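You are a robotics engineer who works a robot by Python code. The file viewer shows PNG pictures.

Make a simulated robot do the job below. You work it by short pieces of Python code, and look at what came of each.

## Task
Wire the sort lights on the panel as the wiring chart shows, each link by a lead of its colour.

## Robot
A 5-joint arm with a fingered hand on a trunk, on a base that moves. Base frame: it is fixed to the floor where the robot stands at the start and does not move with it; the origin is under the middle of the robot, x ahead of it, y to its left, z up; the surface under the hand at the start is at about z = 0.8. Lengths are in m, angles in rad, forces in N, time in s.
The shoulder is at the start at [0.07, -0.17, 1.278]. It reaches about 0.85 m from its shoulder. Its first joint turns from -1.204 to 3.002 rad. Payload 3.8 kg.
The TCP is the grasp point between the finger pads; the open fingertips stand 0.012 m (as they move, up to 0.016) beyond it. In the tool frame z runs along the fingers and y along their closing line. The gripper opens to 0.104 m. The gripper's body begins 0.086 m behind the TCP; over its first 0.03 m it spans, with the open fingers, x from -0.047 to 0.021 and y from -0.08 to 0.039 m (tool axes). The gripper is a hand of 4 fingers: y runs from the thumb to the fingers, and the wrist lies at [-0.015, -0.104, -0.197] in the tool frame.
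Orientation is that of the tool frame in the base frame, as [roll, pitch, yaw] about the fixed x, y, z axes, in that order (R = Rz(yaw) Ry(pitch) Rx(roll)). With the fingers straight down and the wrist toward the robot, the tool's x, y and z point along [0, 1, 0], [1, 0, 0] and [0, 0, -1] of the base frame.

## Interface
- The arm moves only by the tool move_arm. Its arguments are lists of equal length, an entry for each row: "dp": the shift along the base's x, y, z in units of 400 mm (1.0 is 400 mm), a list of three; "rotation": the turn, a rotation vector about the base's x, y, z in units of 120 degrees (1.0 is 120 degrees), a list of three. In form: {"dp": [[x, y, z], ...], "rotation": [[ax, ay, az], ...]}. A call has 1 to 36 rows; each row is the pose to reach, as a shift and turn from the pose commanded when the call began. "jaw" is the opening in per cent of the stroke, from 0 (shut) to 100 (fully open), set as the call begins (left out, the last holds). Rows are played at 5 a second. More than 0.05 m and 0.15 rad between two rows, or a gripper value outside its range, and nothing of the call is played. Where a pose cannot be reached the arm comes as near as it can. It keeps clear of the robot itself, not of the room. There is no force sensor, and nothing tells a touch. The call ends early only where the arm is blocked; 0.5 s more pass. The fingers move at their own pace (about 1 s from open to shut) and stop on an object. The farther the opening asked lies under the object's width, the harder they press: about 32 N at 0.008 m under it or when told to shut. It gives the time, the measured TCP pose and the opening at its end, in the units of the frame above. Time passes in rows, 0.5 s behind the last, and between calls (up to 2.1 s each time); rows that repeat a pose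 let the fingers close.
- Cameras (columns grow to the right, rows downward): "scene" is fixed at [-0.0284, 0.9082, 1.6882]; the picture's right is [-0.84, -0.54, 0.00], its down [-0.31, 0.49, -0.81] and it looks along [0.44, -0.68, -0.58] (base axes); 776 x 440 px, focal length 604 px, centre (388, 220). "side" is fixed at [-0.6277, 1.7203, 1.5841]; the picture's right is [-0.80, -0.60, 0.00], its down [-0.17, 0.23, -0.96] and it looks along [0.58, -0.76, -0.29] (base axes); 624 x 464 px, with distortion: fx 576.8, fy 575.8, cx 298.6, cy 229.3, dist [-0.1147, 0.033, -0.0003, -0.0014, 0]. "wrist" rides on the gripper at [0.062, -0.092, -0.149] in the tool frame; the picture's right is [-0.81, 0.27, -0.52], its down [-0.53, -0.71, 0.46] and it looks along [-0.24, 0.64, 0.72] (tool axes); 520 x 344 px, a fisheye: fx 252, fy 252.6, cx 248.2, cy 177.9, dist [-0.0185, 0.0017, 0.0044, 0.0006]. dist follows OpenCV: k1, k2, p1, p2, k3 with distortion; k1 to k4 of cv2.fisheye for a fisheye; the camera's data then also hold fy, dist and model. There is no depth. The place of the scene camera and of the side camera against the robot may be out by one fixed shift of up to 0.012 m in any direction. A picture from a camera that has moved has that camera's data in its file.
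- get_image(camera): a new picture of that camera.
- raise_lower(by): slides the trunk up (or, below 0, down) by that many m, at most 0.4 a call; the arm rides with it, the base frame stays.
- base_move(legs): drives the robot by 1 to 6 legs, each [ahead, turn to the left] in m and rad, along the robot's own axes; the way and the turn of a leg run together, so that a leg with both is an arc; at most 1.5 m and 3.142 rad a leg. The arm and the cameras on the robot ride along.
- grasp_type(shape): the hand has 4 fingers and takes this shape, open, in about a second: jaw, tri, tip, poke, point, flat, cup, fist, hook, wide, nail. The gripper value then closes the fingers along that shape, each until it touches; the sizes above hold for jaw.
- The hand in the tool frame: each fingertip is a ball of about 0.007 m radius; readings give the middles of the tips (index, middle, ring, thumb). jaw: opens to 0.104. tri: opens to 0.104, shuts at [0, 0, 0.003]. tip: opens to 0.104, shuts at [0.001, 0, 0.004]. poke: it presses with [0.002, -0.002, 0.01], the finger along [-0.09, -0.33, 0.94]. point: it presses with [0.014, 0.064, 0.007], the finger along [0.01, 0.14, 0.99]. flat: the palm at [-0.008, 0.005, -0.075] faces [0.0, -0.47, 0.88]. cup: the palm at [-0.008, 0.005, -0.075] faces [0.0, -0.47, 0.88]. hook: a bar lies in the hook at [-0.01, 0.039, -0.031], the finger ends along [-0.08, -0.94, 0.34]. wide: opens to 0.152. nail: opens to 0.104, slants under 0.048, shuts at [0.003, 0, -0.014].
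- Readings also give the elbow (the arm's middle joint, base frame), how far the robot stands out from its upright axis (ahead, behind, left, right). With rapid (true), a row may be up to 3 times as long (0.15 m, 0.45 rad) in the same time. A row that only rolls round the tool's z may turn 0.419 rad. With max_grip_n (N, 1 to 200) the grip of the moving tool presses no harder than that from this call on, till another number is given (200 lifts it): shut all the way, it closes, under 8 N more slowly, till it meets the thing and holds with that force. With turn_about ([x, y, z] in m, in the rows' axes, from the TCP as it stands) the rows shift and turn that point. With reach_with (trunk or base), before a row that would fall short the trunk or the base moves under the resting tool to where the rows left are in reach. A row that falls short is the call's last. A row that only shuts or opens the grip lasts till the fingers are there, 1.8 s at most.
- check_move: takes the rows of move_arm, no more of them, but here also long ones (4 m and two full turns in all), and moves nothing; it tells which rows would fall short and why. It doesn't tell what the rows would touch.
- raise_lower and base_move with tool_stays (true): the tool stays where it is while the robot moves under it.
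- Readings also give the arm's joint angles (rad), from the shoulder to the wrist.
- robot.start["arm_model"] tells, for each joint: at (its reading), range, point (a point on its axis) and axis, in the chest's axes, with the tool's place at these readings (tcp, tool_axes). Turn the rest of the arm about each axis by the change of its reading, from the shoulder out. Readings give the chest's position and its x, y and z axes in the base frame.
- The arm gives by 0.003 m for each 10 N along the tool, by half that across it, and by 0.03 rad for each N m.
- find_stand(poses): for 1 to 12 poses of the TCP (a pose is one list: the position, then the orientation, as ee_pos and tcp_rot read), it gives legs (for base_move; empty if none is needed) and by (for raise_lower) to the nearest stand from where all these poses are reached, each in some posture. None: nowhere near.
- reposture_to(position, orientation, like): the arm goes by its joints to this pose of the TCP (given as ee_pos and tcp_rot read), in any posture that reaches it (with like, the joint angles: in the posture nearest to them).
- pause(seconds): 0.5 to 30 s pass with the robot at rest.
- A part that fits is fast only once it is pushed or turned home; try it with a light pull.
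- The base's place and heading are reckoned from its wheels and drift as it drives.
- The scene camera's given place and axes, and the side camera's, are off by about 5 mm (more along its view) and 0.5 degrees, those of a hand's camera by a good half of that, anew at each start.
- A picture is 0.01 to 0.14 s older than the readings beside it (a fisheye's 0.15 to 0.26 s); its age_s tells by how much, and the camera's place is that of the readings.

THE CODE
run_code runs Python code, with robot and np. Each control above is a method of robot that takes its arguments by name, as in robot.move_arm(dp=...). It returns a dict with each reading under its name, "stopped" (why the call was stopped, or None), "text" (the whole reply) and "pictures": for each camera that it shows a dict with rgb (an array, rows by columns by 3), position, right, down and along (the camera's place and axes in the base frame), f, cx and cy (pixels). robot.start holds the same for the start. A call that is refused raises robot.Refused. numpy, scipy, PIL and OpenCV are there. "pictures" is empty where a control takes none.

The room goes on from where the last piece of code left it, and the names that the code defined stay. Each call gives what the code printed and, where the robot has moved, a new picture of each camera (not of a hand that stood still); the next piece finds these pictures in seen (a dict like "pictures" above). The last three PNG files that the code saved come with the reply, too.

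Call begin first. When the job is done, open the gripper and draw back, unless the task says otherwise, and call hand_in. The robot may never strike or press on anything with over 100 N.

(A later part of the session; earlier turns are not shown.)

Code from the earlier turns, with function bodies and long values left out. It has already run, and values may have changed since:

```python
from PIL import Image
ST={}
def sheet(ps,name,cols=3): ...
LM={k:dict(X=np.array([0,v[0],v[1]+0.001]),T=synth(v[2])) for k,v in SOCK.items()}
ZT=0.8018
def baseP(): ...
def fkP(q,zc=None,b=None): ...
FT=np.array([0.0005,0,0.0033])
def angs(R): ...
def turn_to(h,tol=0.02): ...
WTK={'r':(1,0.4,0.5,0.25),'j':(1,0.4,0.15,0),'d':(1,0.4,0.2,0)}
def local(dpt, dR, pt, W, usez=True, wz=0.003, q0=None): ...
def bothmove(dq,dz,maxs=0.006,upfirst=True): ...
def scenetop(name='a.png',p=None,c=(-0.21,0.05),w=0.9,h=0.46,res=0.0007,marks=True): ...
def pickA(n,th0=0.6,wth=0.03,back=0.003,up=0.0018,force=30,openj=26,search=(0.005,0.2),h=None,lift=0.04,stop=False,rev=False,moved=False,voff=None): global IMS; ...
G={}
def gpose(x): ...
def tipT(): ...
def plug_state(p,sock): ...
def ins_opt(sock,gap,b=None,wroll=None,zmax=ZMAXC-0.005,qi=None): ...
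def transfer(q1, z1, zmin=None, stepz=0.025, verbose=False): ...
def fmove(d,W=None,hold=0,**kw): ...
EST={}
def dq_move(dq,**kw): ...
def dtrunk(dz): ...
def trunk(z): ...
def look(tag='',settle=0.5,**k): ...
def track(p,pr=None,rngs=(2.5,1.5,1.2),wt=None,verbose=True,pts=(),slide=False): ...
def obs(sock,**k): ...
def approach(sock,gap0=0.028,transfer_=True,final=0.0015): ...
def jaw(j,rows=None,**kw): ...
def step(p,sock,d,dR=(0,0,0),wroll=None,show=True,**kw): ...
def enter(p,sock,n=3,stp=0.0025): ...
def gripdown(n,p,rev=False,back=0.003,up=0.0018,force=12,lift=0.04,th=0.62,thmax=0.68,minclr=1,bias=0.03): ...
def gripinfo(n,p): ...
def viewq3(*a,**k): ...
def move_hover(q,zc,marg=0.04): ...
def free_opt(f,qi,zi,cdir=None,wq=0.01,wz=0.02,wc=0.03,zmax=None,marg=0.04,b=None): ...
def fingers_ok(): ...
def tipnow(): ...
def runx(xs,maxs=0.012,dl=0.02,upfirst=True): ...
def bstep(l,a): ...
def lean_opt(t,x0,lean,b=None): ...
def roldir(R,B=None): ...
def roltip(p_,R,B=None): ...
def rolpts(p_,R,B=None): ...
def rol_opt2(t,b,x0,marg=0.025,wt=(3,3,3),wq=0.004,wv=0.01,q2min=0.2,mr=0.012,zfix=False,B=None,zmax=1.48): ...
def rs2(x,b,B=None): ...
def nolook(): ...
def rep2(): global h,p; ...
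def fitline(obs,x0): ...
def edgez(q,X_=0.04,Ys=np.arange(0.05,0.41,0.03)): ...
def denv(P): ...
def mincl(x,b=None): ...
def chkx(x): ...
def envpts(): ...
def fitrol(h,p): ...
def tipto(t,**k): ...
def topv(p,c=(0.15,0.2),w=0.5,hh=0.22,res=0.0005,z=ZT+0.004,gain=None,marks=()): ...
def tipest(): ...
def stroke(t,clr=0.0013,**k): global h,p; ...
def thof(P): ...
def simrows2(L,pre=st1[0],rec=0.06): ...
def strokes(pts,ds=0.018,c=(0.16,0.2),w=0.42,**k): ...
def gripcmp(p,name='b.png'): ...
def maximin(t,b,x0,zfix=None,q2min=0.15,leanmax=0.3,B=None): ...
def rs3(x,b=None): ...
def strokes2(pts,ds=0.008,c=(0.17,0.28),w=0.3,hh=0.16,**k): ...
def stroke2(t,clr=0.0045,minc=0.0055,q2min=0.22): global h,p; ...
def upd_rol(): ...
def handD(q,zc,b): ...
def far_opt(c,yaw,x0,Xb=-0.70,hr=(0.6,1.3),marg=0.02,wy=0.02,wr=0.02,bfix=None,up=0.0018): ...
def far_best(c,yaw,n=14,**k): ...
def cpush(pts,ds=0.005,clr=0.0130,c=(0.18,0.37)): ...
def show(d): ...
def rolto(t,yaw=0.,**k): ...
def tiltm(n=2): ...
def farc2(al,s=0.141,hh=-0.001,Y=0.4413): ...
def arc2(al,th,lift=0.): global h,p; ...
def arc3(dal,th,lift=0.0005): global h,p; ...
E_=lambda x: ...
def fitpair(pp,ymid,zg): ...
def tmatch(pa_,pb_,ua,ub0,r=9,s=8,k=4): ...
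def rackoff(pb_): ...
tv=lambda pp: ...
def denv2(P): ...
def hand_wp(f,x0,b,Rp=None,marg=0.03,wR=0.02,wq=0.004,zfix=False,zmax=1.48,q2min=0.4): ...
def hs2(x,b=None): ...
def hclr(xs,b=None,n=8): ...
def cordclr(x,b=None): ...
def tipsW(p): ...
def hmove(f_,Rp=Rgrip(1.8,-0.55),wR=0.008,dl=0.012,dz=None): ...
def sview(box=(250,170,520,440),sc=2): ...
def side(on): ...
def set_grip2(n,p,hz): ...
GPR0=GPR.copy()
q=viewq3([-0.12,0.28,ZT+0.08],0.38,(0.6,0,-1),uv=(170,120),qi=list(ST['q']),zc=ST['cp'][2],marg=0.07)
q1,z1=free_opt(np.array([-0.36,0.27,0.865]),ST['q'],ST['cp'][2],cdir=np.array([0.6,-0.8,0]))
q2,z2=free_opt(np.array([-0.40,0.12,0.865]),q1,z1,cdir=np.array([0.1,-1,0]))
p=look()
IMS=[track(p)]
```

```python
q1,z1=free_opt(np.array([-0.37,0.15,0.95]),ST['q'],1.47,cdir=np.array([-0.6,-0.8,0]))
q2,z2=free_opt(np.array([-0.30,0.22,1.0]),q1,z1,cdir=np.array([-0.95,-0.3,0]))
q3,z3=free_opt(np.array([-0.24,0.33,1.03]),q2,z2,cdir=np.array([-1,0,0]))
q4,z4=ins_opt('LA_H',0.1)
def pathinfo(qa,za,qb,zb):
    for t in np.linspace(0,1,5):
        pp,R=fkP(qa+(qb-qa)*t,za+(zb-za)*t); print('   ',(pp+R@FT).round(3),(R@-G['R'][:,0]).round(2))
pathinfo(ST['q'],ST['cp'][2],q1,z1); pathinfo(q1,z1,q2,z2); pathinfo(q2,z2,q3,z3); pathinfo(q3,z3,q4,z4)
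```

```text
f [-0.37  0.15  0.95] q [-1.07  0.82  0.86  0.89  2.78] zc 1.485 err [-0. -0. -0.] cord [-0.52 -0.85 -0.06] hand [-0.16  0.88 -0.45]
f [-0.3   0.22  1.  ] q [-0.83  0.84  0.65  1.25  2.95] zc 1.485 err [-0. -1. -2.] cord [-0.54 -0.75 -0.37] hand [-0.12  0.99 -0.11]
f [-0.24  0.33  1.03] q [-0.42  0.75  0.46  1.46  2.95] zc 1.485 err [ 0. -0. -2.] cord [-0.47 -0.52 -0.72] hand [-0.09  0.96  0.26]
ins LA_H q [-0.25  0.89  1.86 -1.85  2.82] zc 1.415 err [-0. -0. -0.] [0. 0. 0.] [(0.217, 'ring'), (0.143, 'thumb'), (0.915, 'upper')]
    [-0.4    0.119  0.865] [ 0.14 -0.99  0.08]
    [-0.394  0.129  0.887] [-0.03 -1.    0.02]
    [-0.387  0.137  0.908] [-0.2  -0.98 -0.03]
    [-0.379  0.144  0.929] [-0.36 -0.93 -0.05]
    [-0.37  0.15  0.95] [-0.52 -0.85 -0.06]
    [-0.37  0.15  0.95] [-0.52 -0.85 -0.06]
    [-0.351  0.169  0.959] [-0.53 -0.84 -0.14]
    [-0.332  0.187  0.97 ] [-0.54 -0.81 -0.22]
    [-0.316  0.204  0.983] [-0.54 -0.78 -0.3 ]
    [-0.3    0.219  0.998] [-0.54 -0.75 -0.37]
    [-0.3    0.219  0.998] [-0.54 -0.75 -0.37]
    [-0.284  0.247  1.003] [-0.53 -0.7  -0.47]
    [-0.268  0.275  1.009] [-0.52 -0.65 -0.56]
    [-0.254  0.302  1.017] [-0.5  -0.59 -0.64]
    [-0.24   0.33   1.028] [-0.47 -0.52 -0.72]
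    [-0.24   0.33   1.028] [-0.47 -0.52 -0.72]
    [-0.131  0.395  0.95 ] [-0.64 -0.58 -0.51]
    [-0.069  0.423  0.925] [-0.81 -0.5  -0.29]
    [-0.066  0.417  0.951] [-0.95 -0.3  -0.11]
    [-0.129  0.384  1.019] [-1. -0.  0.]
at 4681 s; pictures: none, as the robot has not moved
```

```python
W1=free_opt(np.array([-0.38,0.14,0.885]),np.array([-1.0,0.7,1.2,0.0,2.3]),1.485,cdir=np.array([-0.6,-0.8,0]),wq=0.03)
W2=free_opt(np.array([-0.36,0.17,0.92]),np.array([-0.9,0.75,1.6,-0.9,2.7]),1.485,cdir=np.array([-0.9,-0.4,0]),wq=0.03)
W3=free_opt(np.array([-0.29,0.25,1.0]),np.array([-0.6,0.85,2.0,-1.6,2.85]),1.485,cdir=np.array([-1,-0.1,0]),wq=0.02)
W4=free_opt(np.array([-0.21,0.35,1.03]),W3[0],W3[1],cdir=np.array([-1,0,0]))
W=[(ST['q'],ST['cp'][2]),W1,W2,W3,W4,(q4,z4)]
for a_,b_ in zip(W[:-1],W[1:]): pathinfo(*a_,*b_)
```

```text
f [-0.38  0.14  0.88] q [-1.09  0.79  1.11  0.31  2.53] zc 1.485 err [ 0.  1. -2.] cord [-0.46 -0.86  0.23] hand [-0.16  0.62 -0.77]
f [-0.36  0.17  0.92] q [-1.1   0.83  1.79 -1.09  2.95] zc 1.485 err [ 2.  1. -3.] cord [-0.86 -0.25  0.44] hand [ 0.21  0.12 -0.97]
f [-0.29  0.25  1.  ] q [-0.78  0.84  1.98 -1.79  2.95] zc 1.485 err [ 1.  0. -0.] cord [-0.97  0.01  0.25] hand [ 0.43 -0.13 -0.89]
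f [-0.21  0.35  1.03] q [-0.51  0.88  2.03 -1.87  2.95] zc 1.458 err [ 0. -0.  0.] cord [-1.   -0.02  0.06] hand [ 0.59  0.02 -0.81]
    [-0.4    0.119  0.865] [ 0.14 -0.99  0.08]
    [-0.395  0.126  0.867] [-0.01 -0.99  0.11]
    [-0.39   0.132  0.871] [-0.16 -0.97  0.15]
    [-0.385  0.137  0.876] [-0.32 -0.93  0.19]
    [-0.38   0.141  0.883] [-0.46 -0.86  0.23]
    [-0.38   0.141  0.883] [-0.46 -0.86  0.23]
    [-0.367  0.151  0.87 ] [-0.58 -0.74  0.34]
    [-0.359  0.159  0.871] [-0.69 -0.6   0.41]
    [-0.356  0.166  0.887] [-0.79 -0.43  0.45]
    [-0.358  0.171  0.917] [-0.86 -0.25  0.44]
    [-0.358  0.171  0.917] [-0.86 -0.25  0.44]
    [-0.336  0.193  0.931] [-0.9  -0.19  0.39]
    [-0.316  0.214  0.95 ] [-0.93 -0.13  0.35]
    [-0.301  0.233  0.973] [-0.95 -0.06  0.3 ]
    [-0.289  0.25   1.   ] [-0.97  0.01  0.25]
    [-0.289  0.25   1.   ] [-0.97  0.01  0.25]
    [-0.268  0.277  1.004] [-0.98 -0.    0.2 ]
    [-0.248  0.302  1.011] [-0.99 -0.01  0.16]
    [-0.228  0.327  1.019] [-0.99 -0.02  0.11]
    [-0.21  0.35  1.03] [-1.   -0.02  0.06]
    [-0.21  0.35  1.03] [-1.   -0.02  0.06]
    [-0.189  0.359  1.026] [-1.   -0.02  0.05]
    [-0.168  0.368  1.022] [-1.   -0.01  0.03]
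    [-0.148  0.377  1.02 ] [-1.   -0.01  0.01]
    [-0.129  0.384  1.019] [-1. -0.  0.]
at 4681 s; pictures: none, as the robot has not moved
```

```python
trunk(1.44)
for w in (W1,W2,W3):
    transfer(*w); print(ST['r']['grip_width'])
p=look(); IMS=[track(p)]; Image.fromarray(sview((120,150,460,420),3)).save('b.png')
sheet(IMS,'c.png',1)
```

```text
0.0104
0.0083
0.0083
loc n=20 med=0.08 max=0.25 dcam [1.6 0.4 0.8] seg [-0.8446 -0.0375 -0.0926]
  inhand d(mm) [0.6 0.3 0. ] rot(deg r,p,y) [0.3 5.9 1.8] q 0.51
at 4699 s; pictures: scene, wrist, side, b.png, c.png
```

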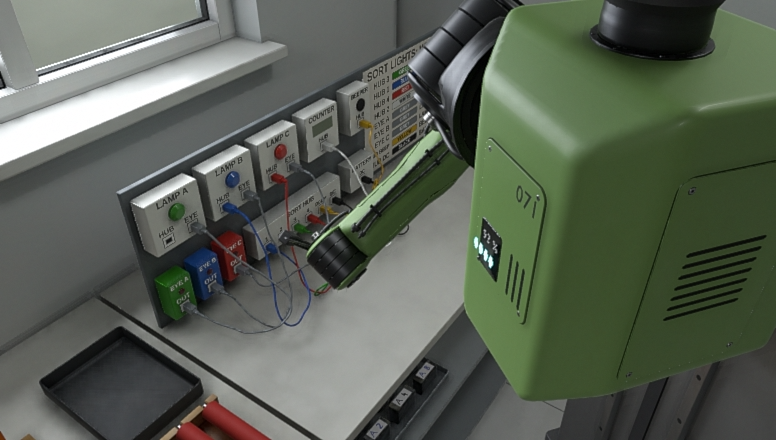

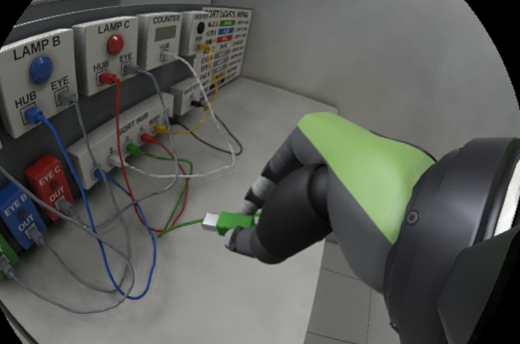

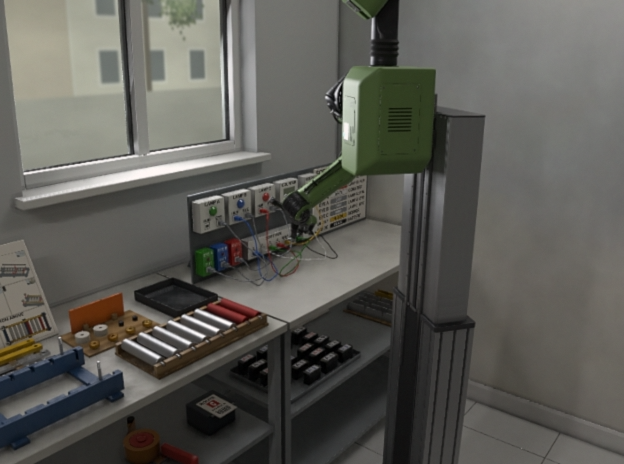

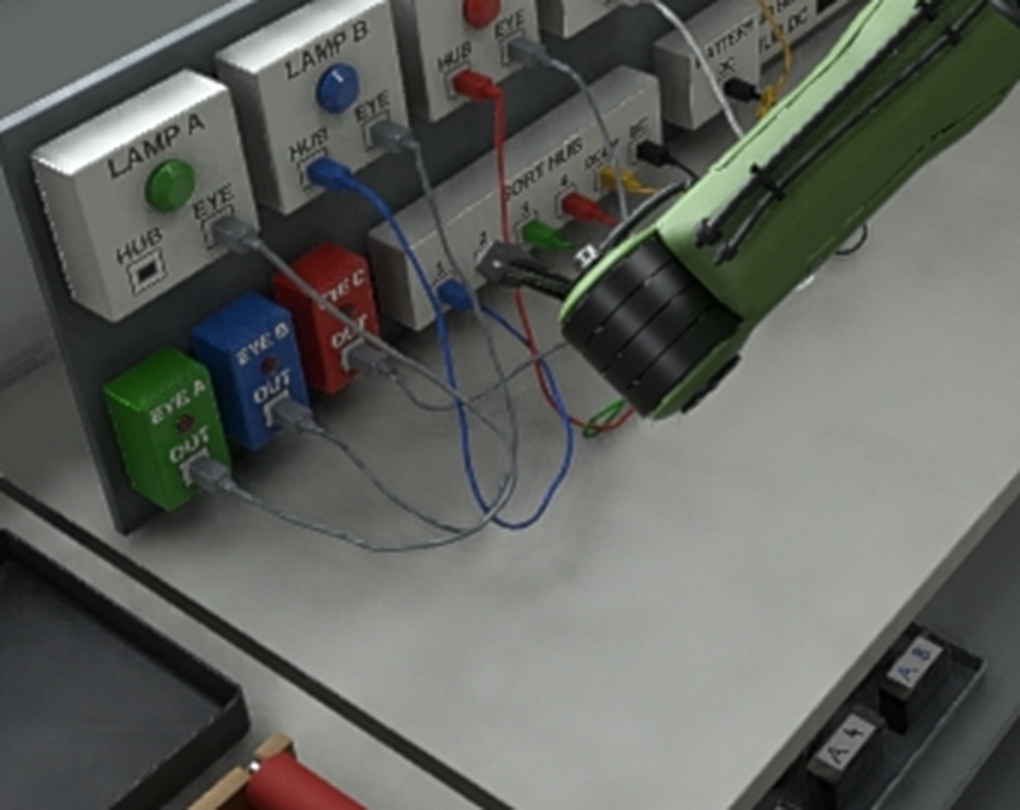

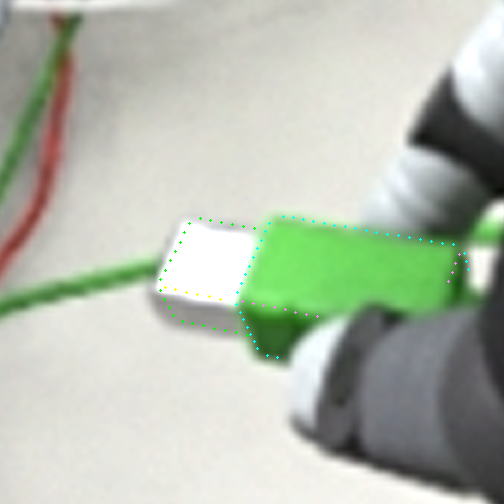

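```python
W4=free_opt(np.array([-0.23,0.33,1.02]),W3[0],W3[1],cdir=np.array([-1,0,0])); transfer(*W4)
IMS=[]
for i in range(2):
    p=look(verbose=False); IMS.append(track(p,rngs=(4,2.5,1.5,1.2)))
print('th %.2f'%angs(G['R'].T)[1],ST['r']['grip_width'],ST['r']['fingertips'])
sheet(IMS,'c.png',2)
im=robot.get_image(camera='side')['pictures']['side']['rgb']; a=np.array(Image.fromarray(im[190:310,220:340]).resize((840,840),Image.BICUBIC))
b_=sview((220,220,360,360),6)
Image.fromarray(np.clip(np.hstack([a,b_])*1.5,0,255).astype(np.uint8)).save('b.png')
q4,z4=ins_opt('LA_H',0.08); ins_opt('LA_H',-0.01)
```

```text
f [-0.23  0.33  1.02] q [-0.58  0.9   2.09 -1.96  2.95] zc 1.438 err [0. 0. 0.] cord [-0.99 -0.03  0.14] hand [ 0.57 -0.05 -0.82]
  inhand d(mm) [ 0.4  0.9 -0.1] rot(deg r,p,y) [0.3 6.8 1.5] q 0.43
  inhand d(mm) [ 0.5  0.5 -0. ] rot(deg r,p,y) [0.4 7.  1.4] q 0.43
th 0.77 0.0104 [[0.0012, 0.0108, 0.0043], [-0.0083, -0.0035, -0.0583], [-0.0253, -0.0036, -0.0656], [0.0011, -0.0142, 0.0023]]
ins LA_H q [-0.24  0.95  1.87 -1.86  2.86] zc 1.385 err [-0. -0. -0.] [0. 0. 0.] [(0.213, 'ring'), (0.125, 'thumb'), (0.914, 'upper')]
ins LA_H q [ 0.01  0.96  1.57 -1.71  2.65] zc 1.359 err [ 0.  0. -0.] [-0. -0. -0.] [(0.213, 'ring'), (0.035, 'thumb'), (0.952, 'upper')]
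at 4705 s; pictures: scene, wrist, side, c.png, b.png
```

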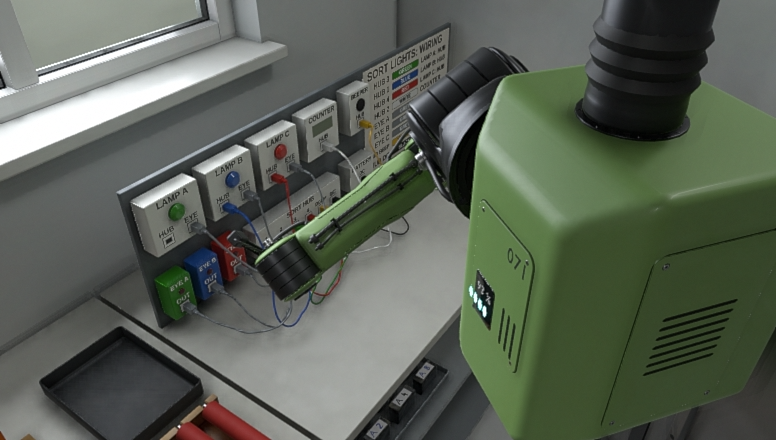

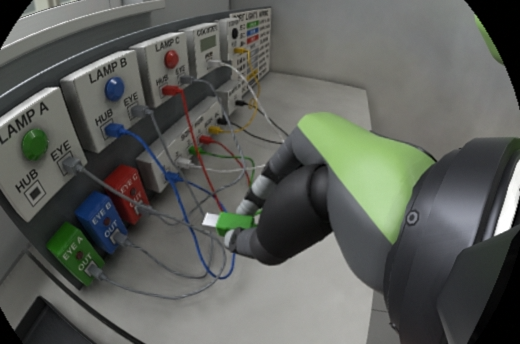

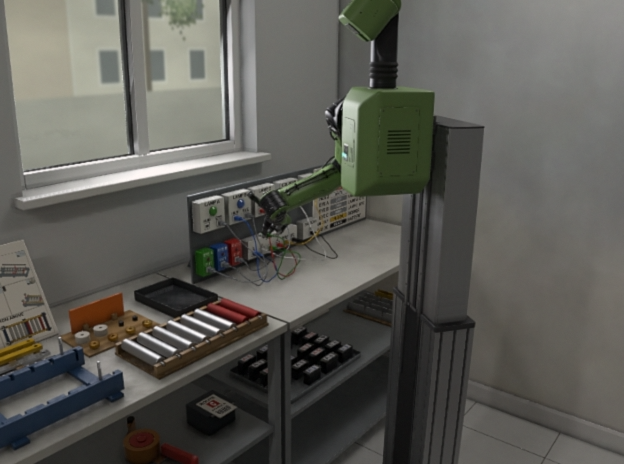

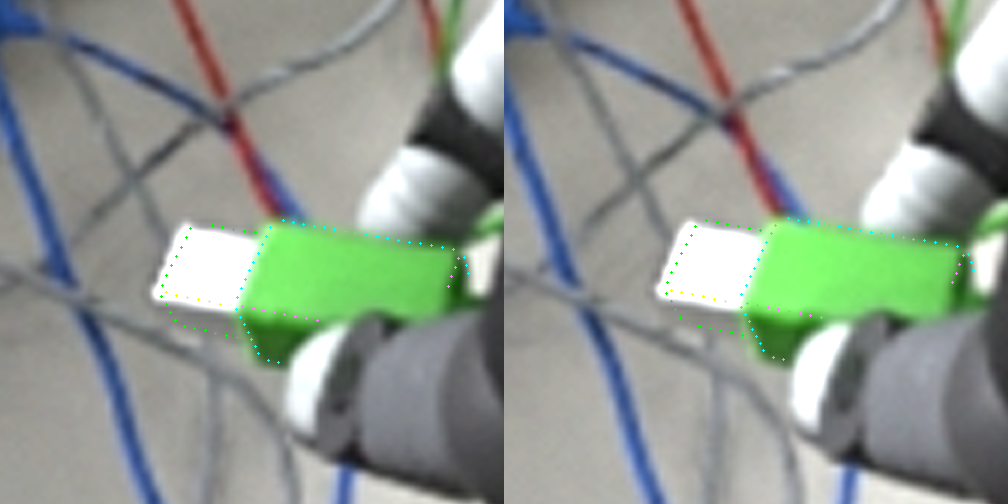

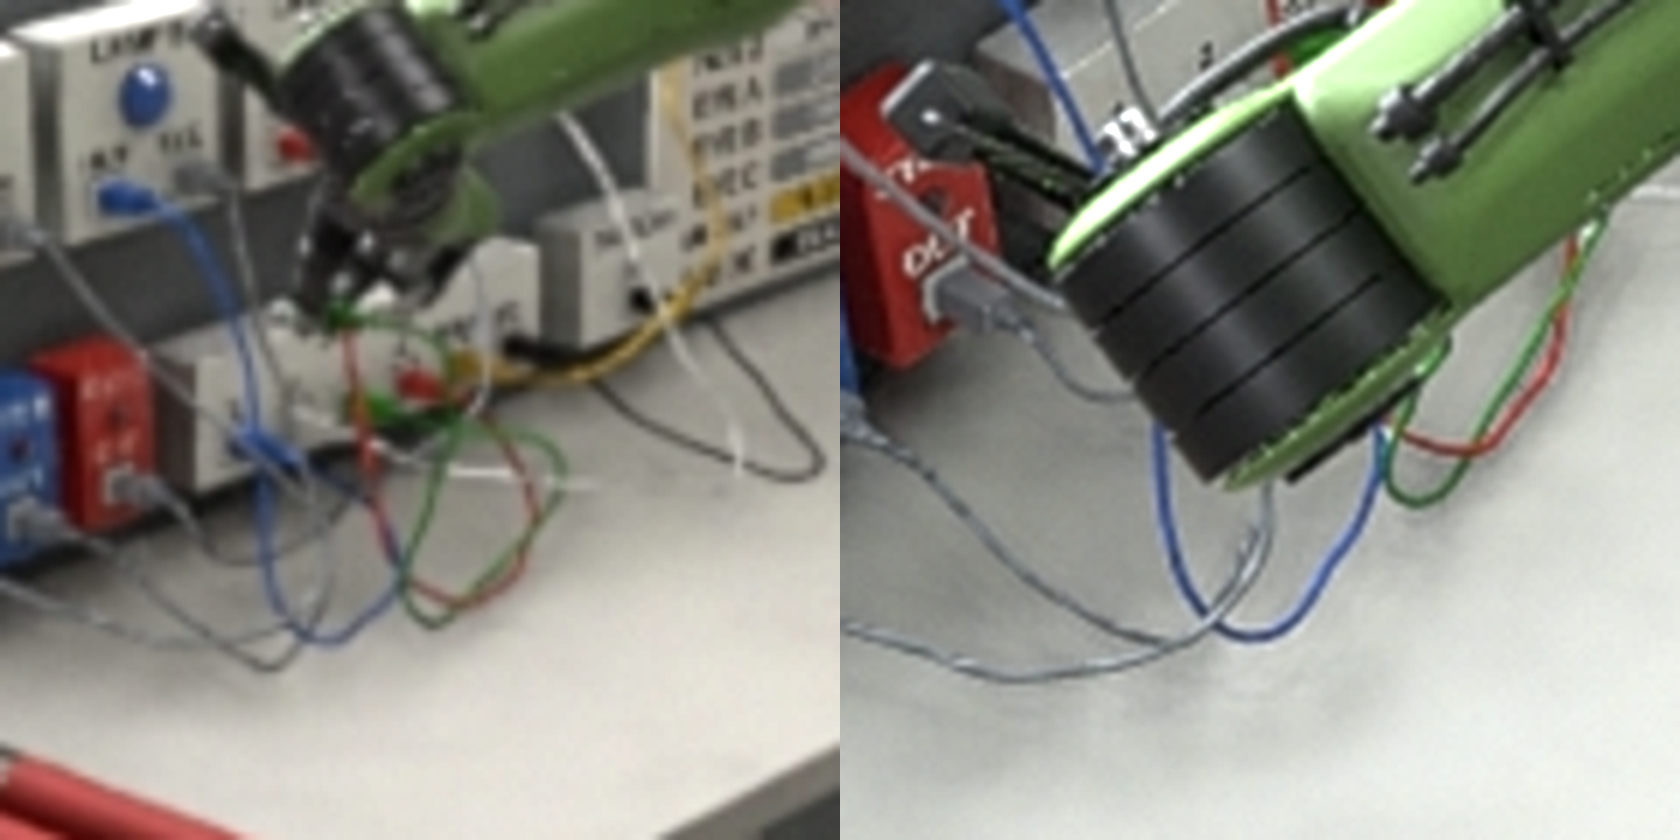

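```python
s='LA_H'
transfer(q4,z4); IMS=[]
prw=np.array([0.003,0.001,0.0005,0.05,0.15,0.05])
p=obs(s,pr=prw,rngs=(4,2.5,1.5,1.2)); p=obs(s,pr=prw,rngs=(4,2.5,1.5,1.2))
q4,z4=ins_opt(s,0.04); transfer(q4,z4)
p=obs(s,pr=prw,rngs=(4,2.5,1.5,1.2)); p=obs(s,pr=prw,rngs=(4,2.5,1.5,1.2))
print(WTK); sheet(IMS,'a.png',2)
```

```text
inhand d(mm) [ 0.4  0.5 -0. ] rot(deg r,p,y) [1.3 8.6 1.2] q 0.48
tip(x,y,z) [-79.79  -0.25  -0.34]  roll,pitch,yaw [ 0.8  1.9 -0.3] n 13
  inhand d(mm) [ 0.4  0.4 -0. ] rot(deg r,p,y) [1.4 8.2 1.4] q 0.52
tip(x,y,z) [-79.94  -0.3   -0.27]  roll,pitch,yaw [ 0.9  1.6 -0.1] n 13
ins LA_H q [-0.14  0.98  1.76 -1.82  2.78] zc 1.364 err [-0. -0.  0.] [0. 0. 0.] [(0.211, 'flange'), (0.086, 'thumb'), (0.927, 'upper')]
  inhand d(mm) [ 0.6  0.4 -0.1] rot(deg r,p,y) [0.4 8.3 1.6] q 0.54
tip(x,y,z) [-39.71   0.08  -1.3 ]  roll,pitch,yaw [-0.8 -0.1  0.4] n 10
  inhand d(mm) [ 0.5  0.5 -0.1] rot(deg r,p,y) [0.6 8.1 1.5] q 0.53
tip(x,y,z) [-39.86   0.15  -1.22]  roll,pitch,yaw [-0.6 -0.2  0.3] n 10
{'r': (1, 0.4, 0.5, 0.25), 'j': (1, 0.4, 0.15, 0), 'd': (1, 0.4, 0.2, 0)}
at 4716 s; pictures: scene, wrist, side, a.png
```

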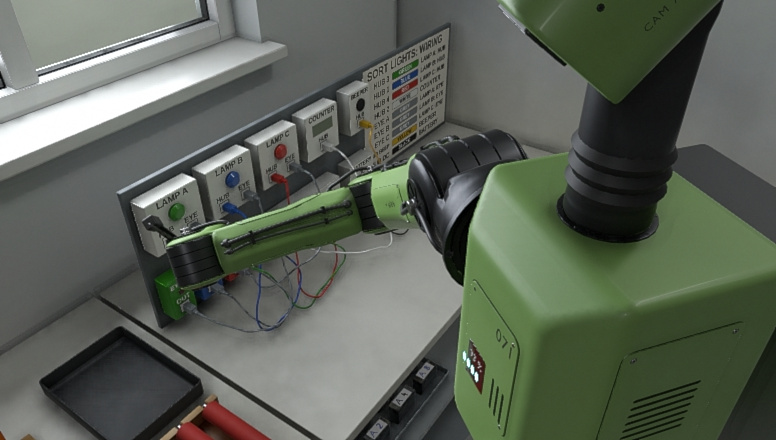

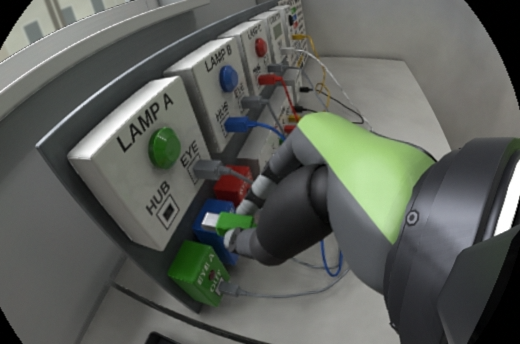

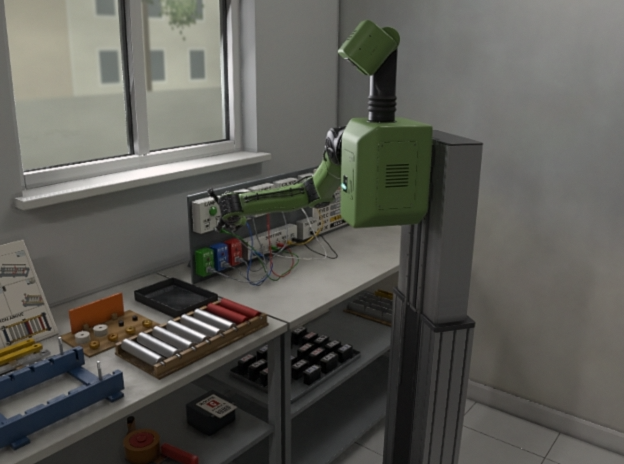

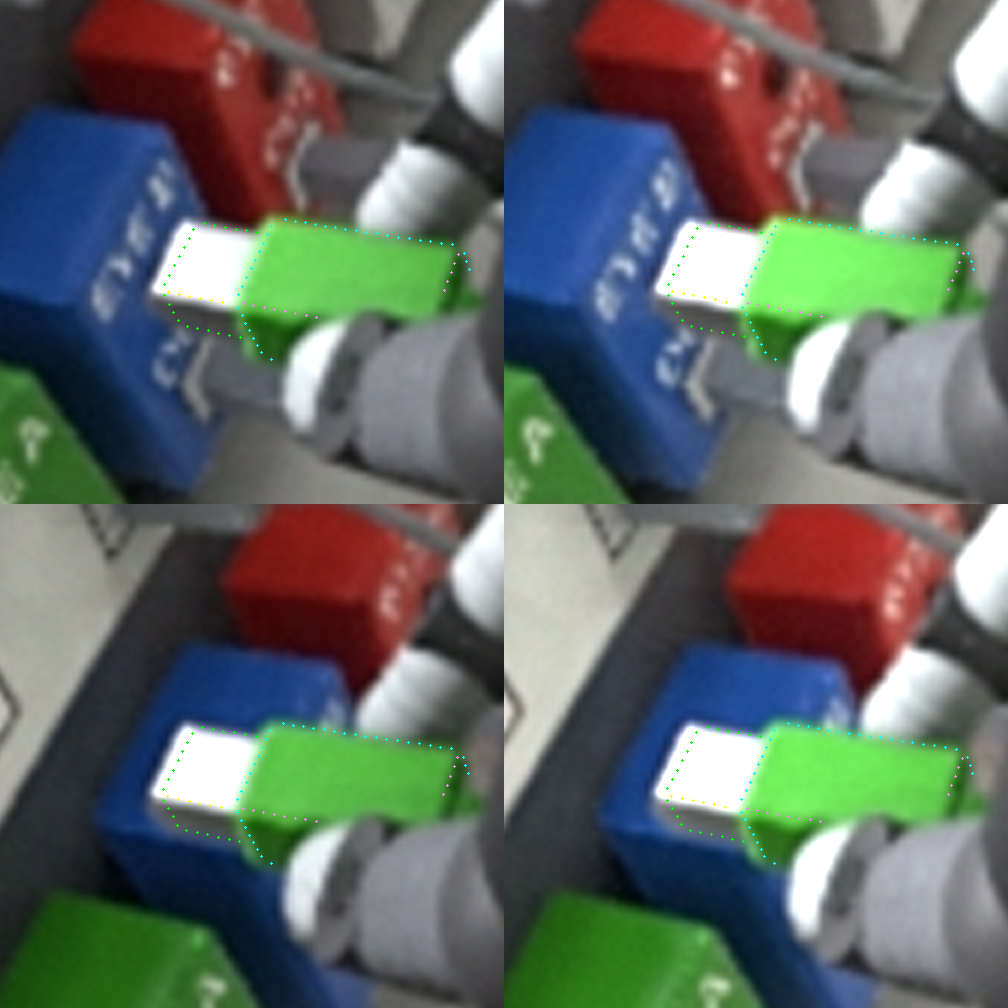

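```python
fmove([-0.025,0,0]); IMS=[]; PS=[]
for dR in ([0,0.12,0],[0,0.12,0]):
    dq,dz,er,ep=local(np.zeros(3),np.array(dR,float),FT,np.diag([0.02,0.05,0.03]),True,wz=0.002); bothmove(dq,dz,0.012)
    p=obs(s,pr=prw,rngs=(4,2.5,1.5,1.2)); PS.append(p); print(np.round(angs(p['tR']),2))
sheet(IMS,'a.png',2)
```

```text
  inhand d(mm) [0.8 0.3 0. ] rot(deg r,p,y) [-1.1  4.2  2.9] q 0.48
tip(x,y,z) [-65.91   1.33  -3.32]  roll,pitch,yaw [-2.9  2.8  1.5] n 12
[ 0.04  0.67 -0.03]
  inhand d(mm) [ 0.8  0.3 -0. ] rot(deg r,p,y) [-0.1  3.8  3.2] q 0.55
tip(x,y,z) [-66.93   1.69  -5.39]  roll,pitch,yaw [-1.9  9.3  1.9] n 9
[ 0.04  0.55 -0.03]
at 4731 s; pictures: scene, wrist, side, a.png
```

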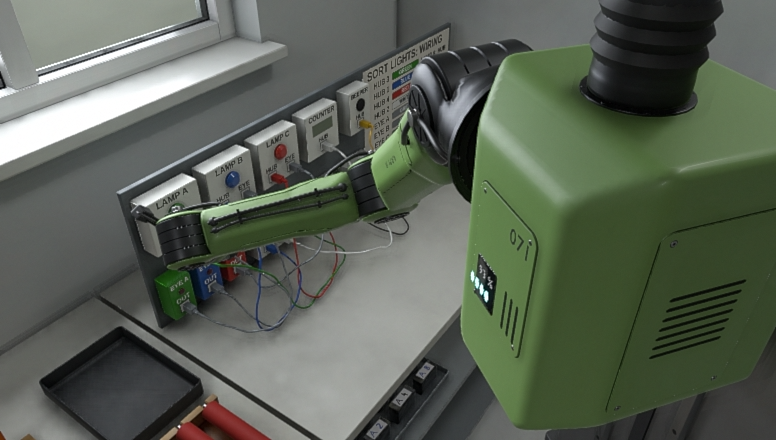

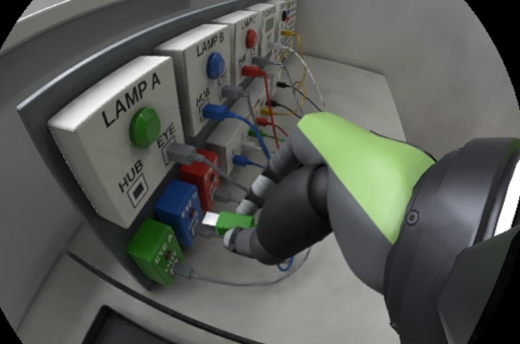

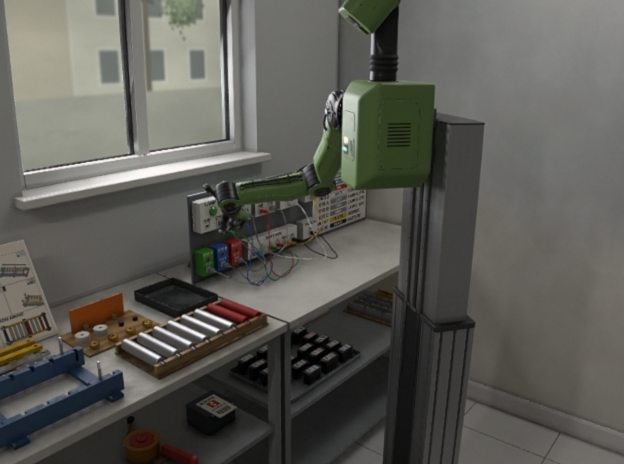

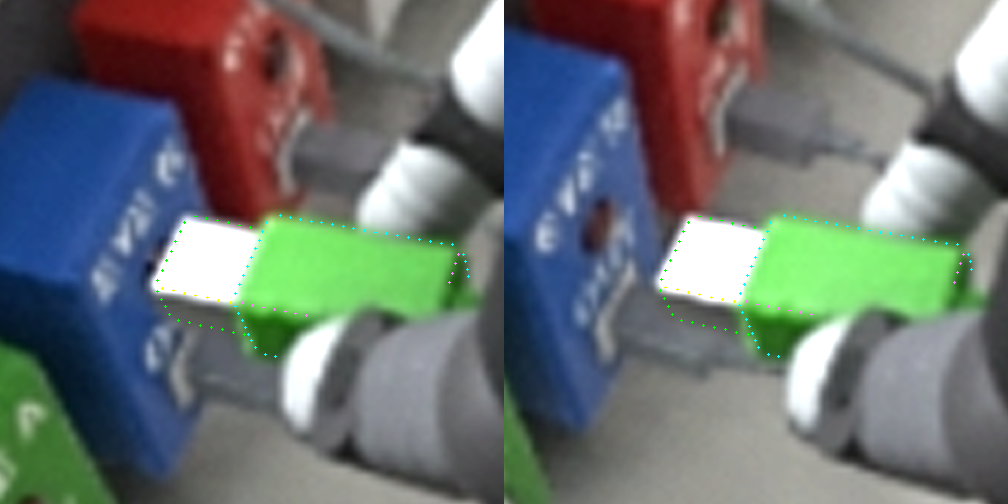

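```python
G['x'][4]=np.radians(3.6); G['xref']=G['x'].copy(); G['R'],G['t']=gpose(G['x']); GPR=GPR0.copy(); GPR[4]=0.002
IMS=[]; p=approach(s)
print('free fit:'); xs_=G['x'].copy(); xr=G.pop('xref')
IMS.append(track(p,pr=prw,rngs=(3,2,1.5,1.2),pts=[LM[s]['X']])); G['xfree']=G['x'].copy(); G['x']=xs_; G['xref']=xr; G['R'],G['t']=gpose(G['x'])
sheet(IMS[-3:],'a.png',3); print(np.round(angs(p['tR']),2))
```

```text
ins LA_H q [-0.05  0.9   1.61 -1.75  2.7 ] zc 1.399 err [-0.  0. -0.] [-0.  0. -0.] [(0.216, 'ring'), (0.07, 'thumb'), (0.948, 'upper')]
  inhand d(mm) [0.7 0.1 0. ] rot(deg r,p,y) [-0.4  3.6  3.4] q 0.49
tip(x,y,z) [-27.98  -0.64   1.35]  roll,pitch,yaw [-0.4 -0.2  0.2] n 8
  move [16.   0.6 -1.4] dz -13.1 left deg [0. 0. 0.]
  inhand d(mm) [0.7 0.3 0. ] rot(deg r,p,y) [0.  3.6 3.8] q 0.47
tip(x,y,z) [-12.     0.75   0.4 ]  roll,pitch,yaw [-0.3  0.   0.3] n 7
  move [ 8.  -0.7 -0.4] dz 0.0 left deg [0.1 0.1 0. ]
  inhand d(mm) [ 0.5  0.4 -0.1] rot(deg r,p,y) [0.  3.6 3.8] q 0.42
tip(x,y,z) [-4.4   0.06 -0.9 ]  roll,pitch,yaw [ 0.1  0.3 -0.1] n 5
  move [ 2.9 -0.1  0.9] dz 0.0 left deg [0.2 0.1 0.1]
  inhand d(mm) [ 0.4  0.3 -0.1] rot(deg r,p,y) [0.  3.6 3.7] q 0.43
tip(x,y,z) [-2.01  0.72  0.96]  roll,pitch,yaw [ 0.3 -0.1  0.1] n 5
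  move [ 0.5 -0.7 -1. ] dz 0.0 left deg [0.2 0.1 0.1]
  inhand d(mm) [ 0.2  0.3 -0.1] rot(deg r,p,y) [-0.1  3.6  4. ] q 0.47
tip(x,y,z) [-1.54 -0.19 -0.72]  roll,pitch,yaw [-0.1  0.3  0.5] n 6
free fit:
  inhand d(mm) [ 0.3  0.3 -0.1] rot(deg r,p,y) [-0.3  6.6  2.6] q 0.45
[-0.   0.7 -0. ]
at 4747 s; pictures: scene, wrist, side, a.png
```

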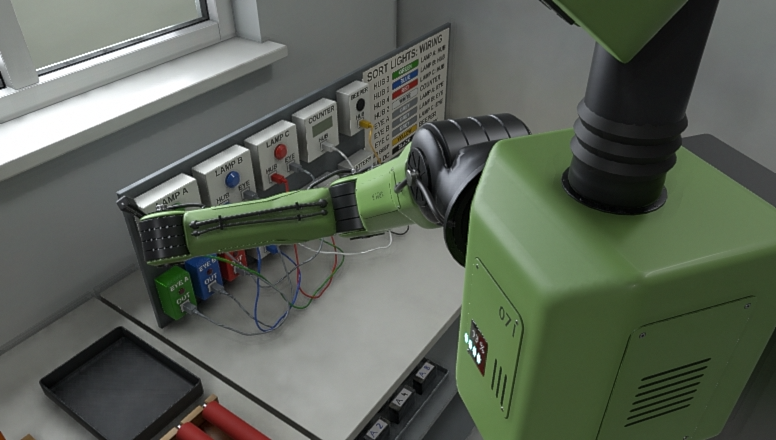

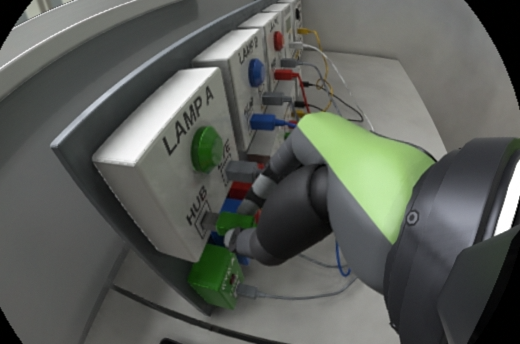

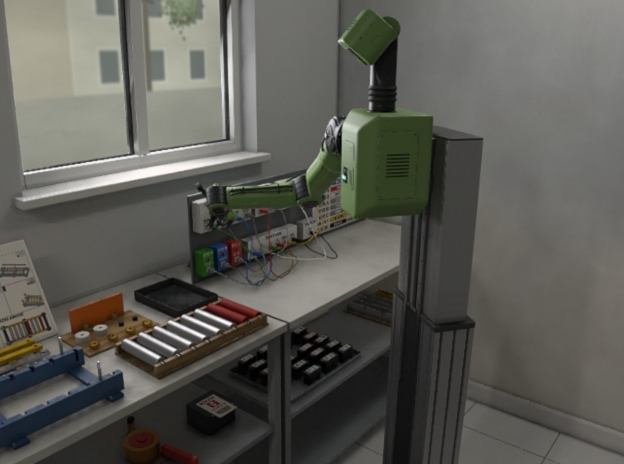

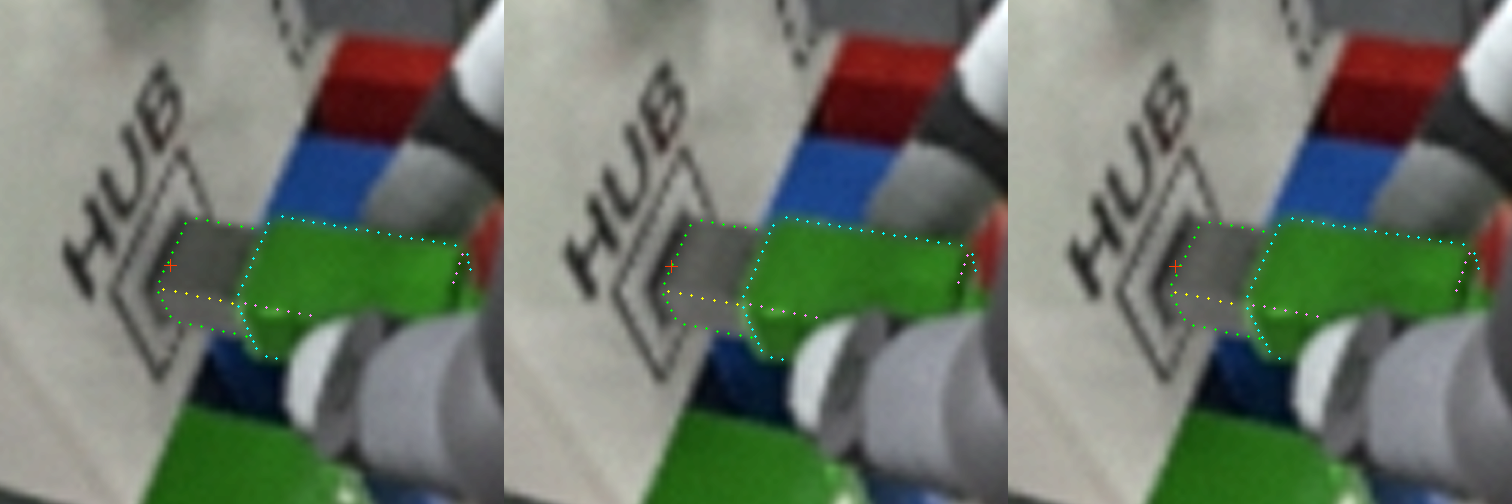

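```python
G['x'][4]=np.radians(5.0); G['x'][5]=np.radians(3.2); G['xref']=G['x'].copy(); G['R'],G['t']=gpose(G['x'])
IMS=[]; p=obs(s)
for i in range(4):
    e,a=plug_state(p,s)
    if np.abs(e[1:]).max()<0.00045: break
    dq,dz,er,ep=local(np.array([-0.0015-e[0],-0.6*e[1],-0.6*e[2]]),np.zeros(3),tipT(),np.diag([0.05,0.05,0.05]),False); dq_move(dq); p=obs(s)
e,a=plug_state(p,s)
if np.abs(e[1:]).max()<0.0006:
    IMS=IMS[-1:]; p,ok=enter(p,s); print(ok); fingers_ok()
sheet(IMS[-4:],'a.png',2)
```

```text
inhand d(mm) [ 0.3  0.3 -0.1] rot(deg r,p,y) [-0.1  5.   3.4] q 0.46
tip(x,y,z) [-1.53 -0.59 -1.5 ]  roll,pitch,yaw [-0.   1.7 -0.1] n 6
  inhand d(mm) [ 0.1  0.2 -0.1] rot(deg r,p,y) [-0.2  5.   3.5] q 0.50
tip(x,y,z) [-1.43 -0.64 -0.65]  roll,pitch,yaw [-0.2  1.7 -0. ] n 6
  inhand d(mm) [ 0.3  0.3 -0.1] rot(deg r,p,y) [-0.2  5.   3.1] q 0.49
tip(x,y,z) [-1.52 -0.13  0.04]  roll,pitch,yaw [-0.2  1.7 -0.4] n 6
cmd 1.0 n 6 lag [ 0.4 -0.7  0. ] | inhand [-0.7 -0.1 -0. ] [-0.1  1.7  1.9] q 0.42 | tip(x,y,z) [ 0.5   0.03 -0.83]  roll,pitch,yaw [-0.2  3.6  1.5]
cmd 3.5 n 5 lag [-1.1  0.1  0.3] | inhand [-1.  -0.4  0. ] [0.  1.6 2.2] q 0.44 | tip(x,y,z) [ 1.5  -0.05 -0.46]  roll,pitch,yaw [-0.   3.4  1.9]
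cmd 6.0 n 3 lag [-1.1 -0.2  0.5] | inhand [-1.6 -0.4 -0. ] [-0.1  1.6  2.1] q 0.41 | tip(x,y,z) [ 2.37 -0.28 -0.05]  roll,pitch,yaw [-0.1  3.5  1.7]
True
    0.0091 [0.0011, 0.0117, 0.0044] [0.0003, -0.0129, 0.0036]
at 4753 s; pictures: scene, wrist, side, a.png
```

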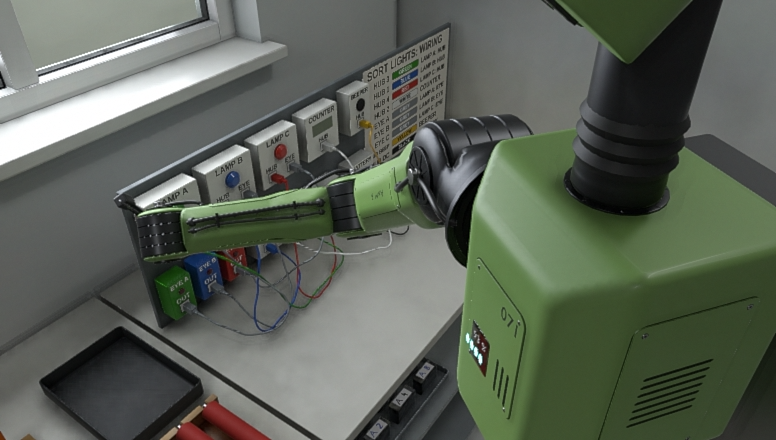

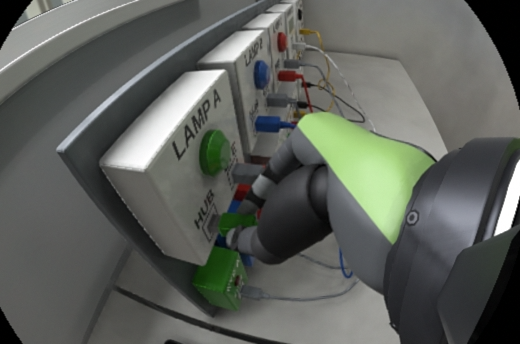

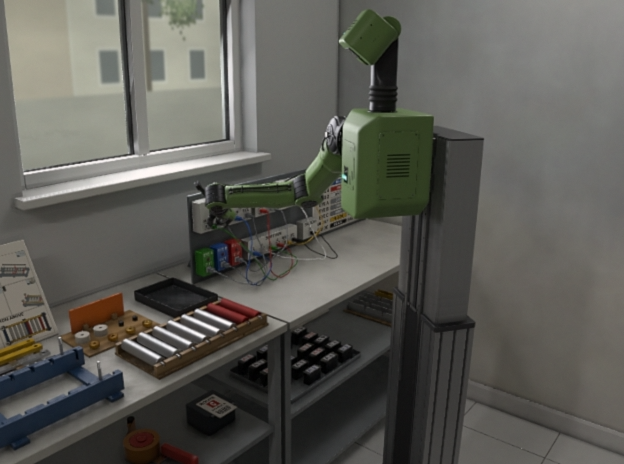

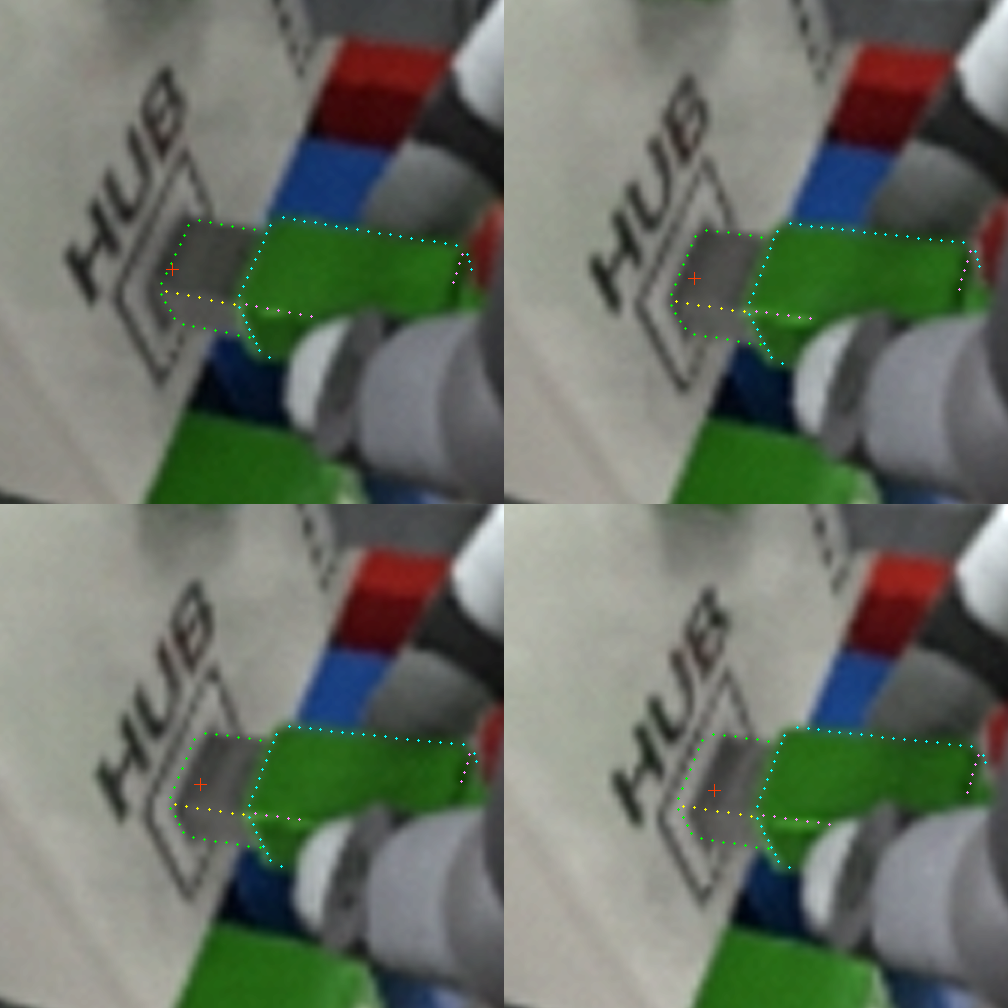

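```python
GPR=GPR0.copy(); IMS=[]
p=step(p,s,[0.0,0.0006,-0.0012]); fingers_ok()
p=step(p,s,[0.002,0,0]); fingers_ok()
sheet(IMS,'a.png',2)
```

```text
cmd 6.0 n 5 lag [ 1.1 -0.   0.2] | inhand [-1.2 -0.4  0. ] [-0.1  1.   1.2] q 0.43 | tip(x,y,z) [ 3.92 -0.16 -0.67]  roll,pitch,yaw [0.1 2.9 0.9]
    0.0091 [0.0011, 0.0117, 0.0044] [0.0004, -0.0125, 0.0028]
cmd 8.0 n 3 lag [-1.3  0.2 -0.3] | inhand [-1.2 -0.4  0. ] [-0.   0.3  0.9] q 0.48 | tip(x,y,z) [ 4.65 -0.06 -0.62]  roll,pitch,yaw [0.3 2.4 0.5]
    0.0092 [0.0011, 0.0117, 0.0044] [0.0004, -0.0125, 0.0028]
at 4755 s; pictures: scene, wrist, side, a.png
```

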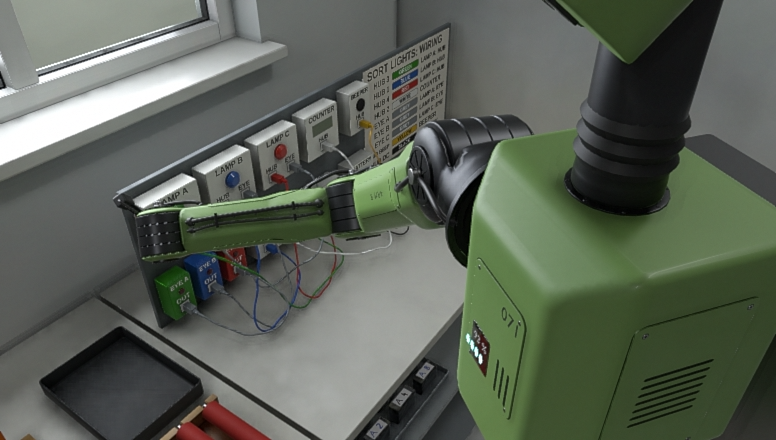

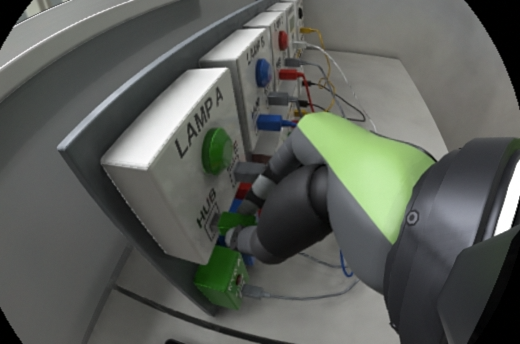

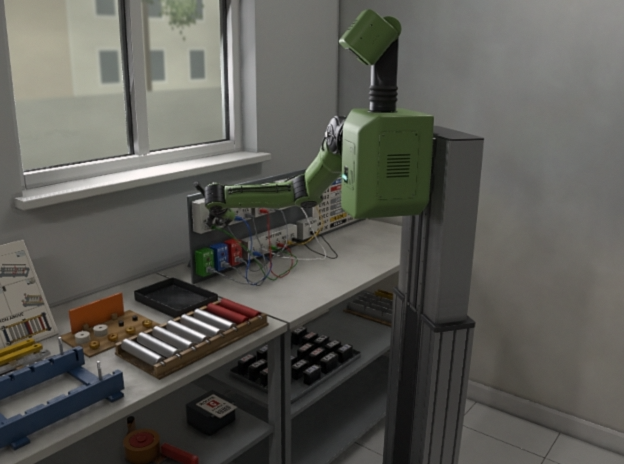

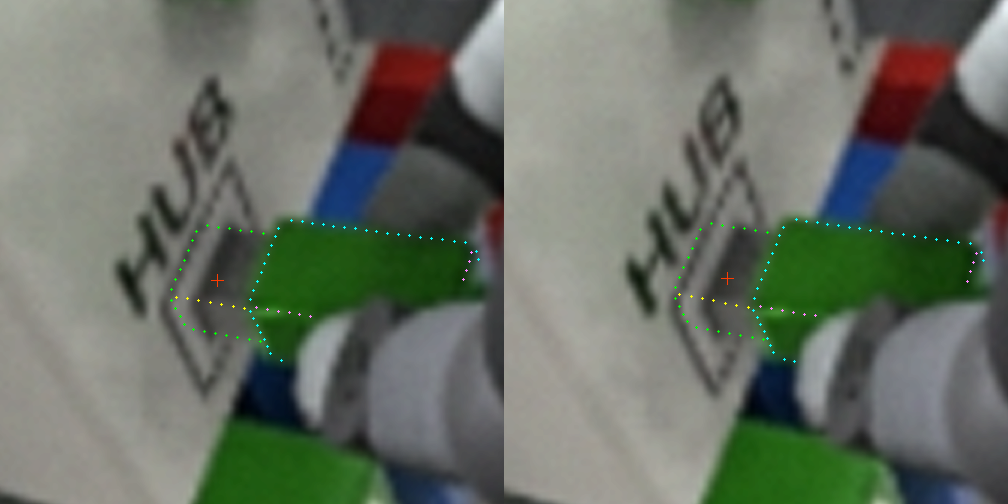

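```python
jaw(0,rows=3,max_grip_n=29); IMS=[]; fingers_ok()
for i,d in enumerate((0.003,0.003,0.003,0.002,0.002)):
    p=step(p,s,[d,0,-0.0003 if i==0 else 0])
    ok=fingers_ok()
    if not ok or plug_state(p,s)[0][0]>0.0102 or (G['x']-G['xref'])[0]<-0.005: break
sheet(IMS[-3:],'a.png',3)
```

```text
0.0078 [0.0011, 0.0117, 0.0044] [0.0008, -0.0113, 0.0025]
cmd 11.0 n 3 lag [-1.8  0.1  0.3] | inhand [-1.9 -0.9  0. ] [0.1 0.  1.8] q 0.39 | tip(x,y,z) [ 5.13  0.06 -0.49]  roll,pitch,yaw [0.4 2.3 1.5]
    0.0077 [0.0011, 0.0117, 0.0044] [0.0004, -0.0108, 0.0026]
cmd 14.0 n 3 lag [-1.7  0.   0.4] | inhand [-1.9 -0.9  0. ] [-0.1  1.3  1. ] q 0.29 | tip(x,y,z) [ 6.45 -0.32 -0.76]  roll,pitch,yaw [0.4 3.7 0.7]
    0.0077 [0.0011, 0.0117, 0.0044] [-0.0001, -0.0107, 0.0021]
cmd 17.0 n 3 lag [-1.8 -0.3  0.5] | inhand [-2.1 -0.8  0. ] [-0.2  2.3  2.4] q 0.38 | tip(x,y,z) [ 7.33  0.1  -0.8 ]  roll,pitch,yaw [0.4 4.8 2. ]
    0.0077 [0.0011, 0.0117, 0.0044] [0.0004, -0.0108, 0.0022]
cmd 19.0 n 3 lag [ 1.1  1.  -1. ] | inhand [-1.5 -0.8  0. ] [-0.3  0.9 -0.4] q 0.46 | tip(x,y,z) [11.2  -0.27 -1.16]  roll,pitch,yaw [ 0.5  3.5 -0.6]
    0.0075 [0.0011, 0.0117, 0.0044] [0.0003, -0.0113, 0.0028]
at 4761 s; pictures: scene, wrist, side, a.png
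```

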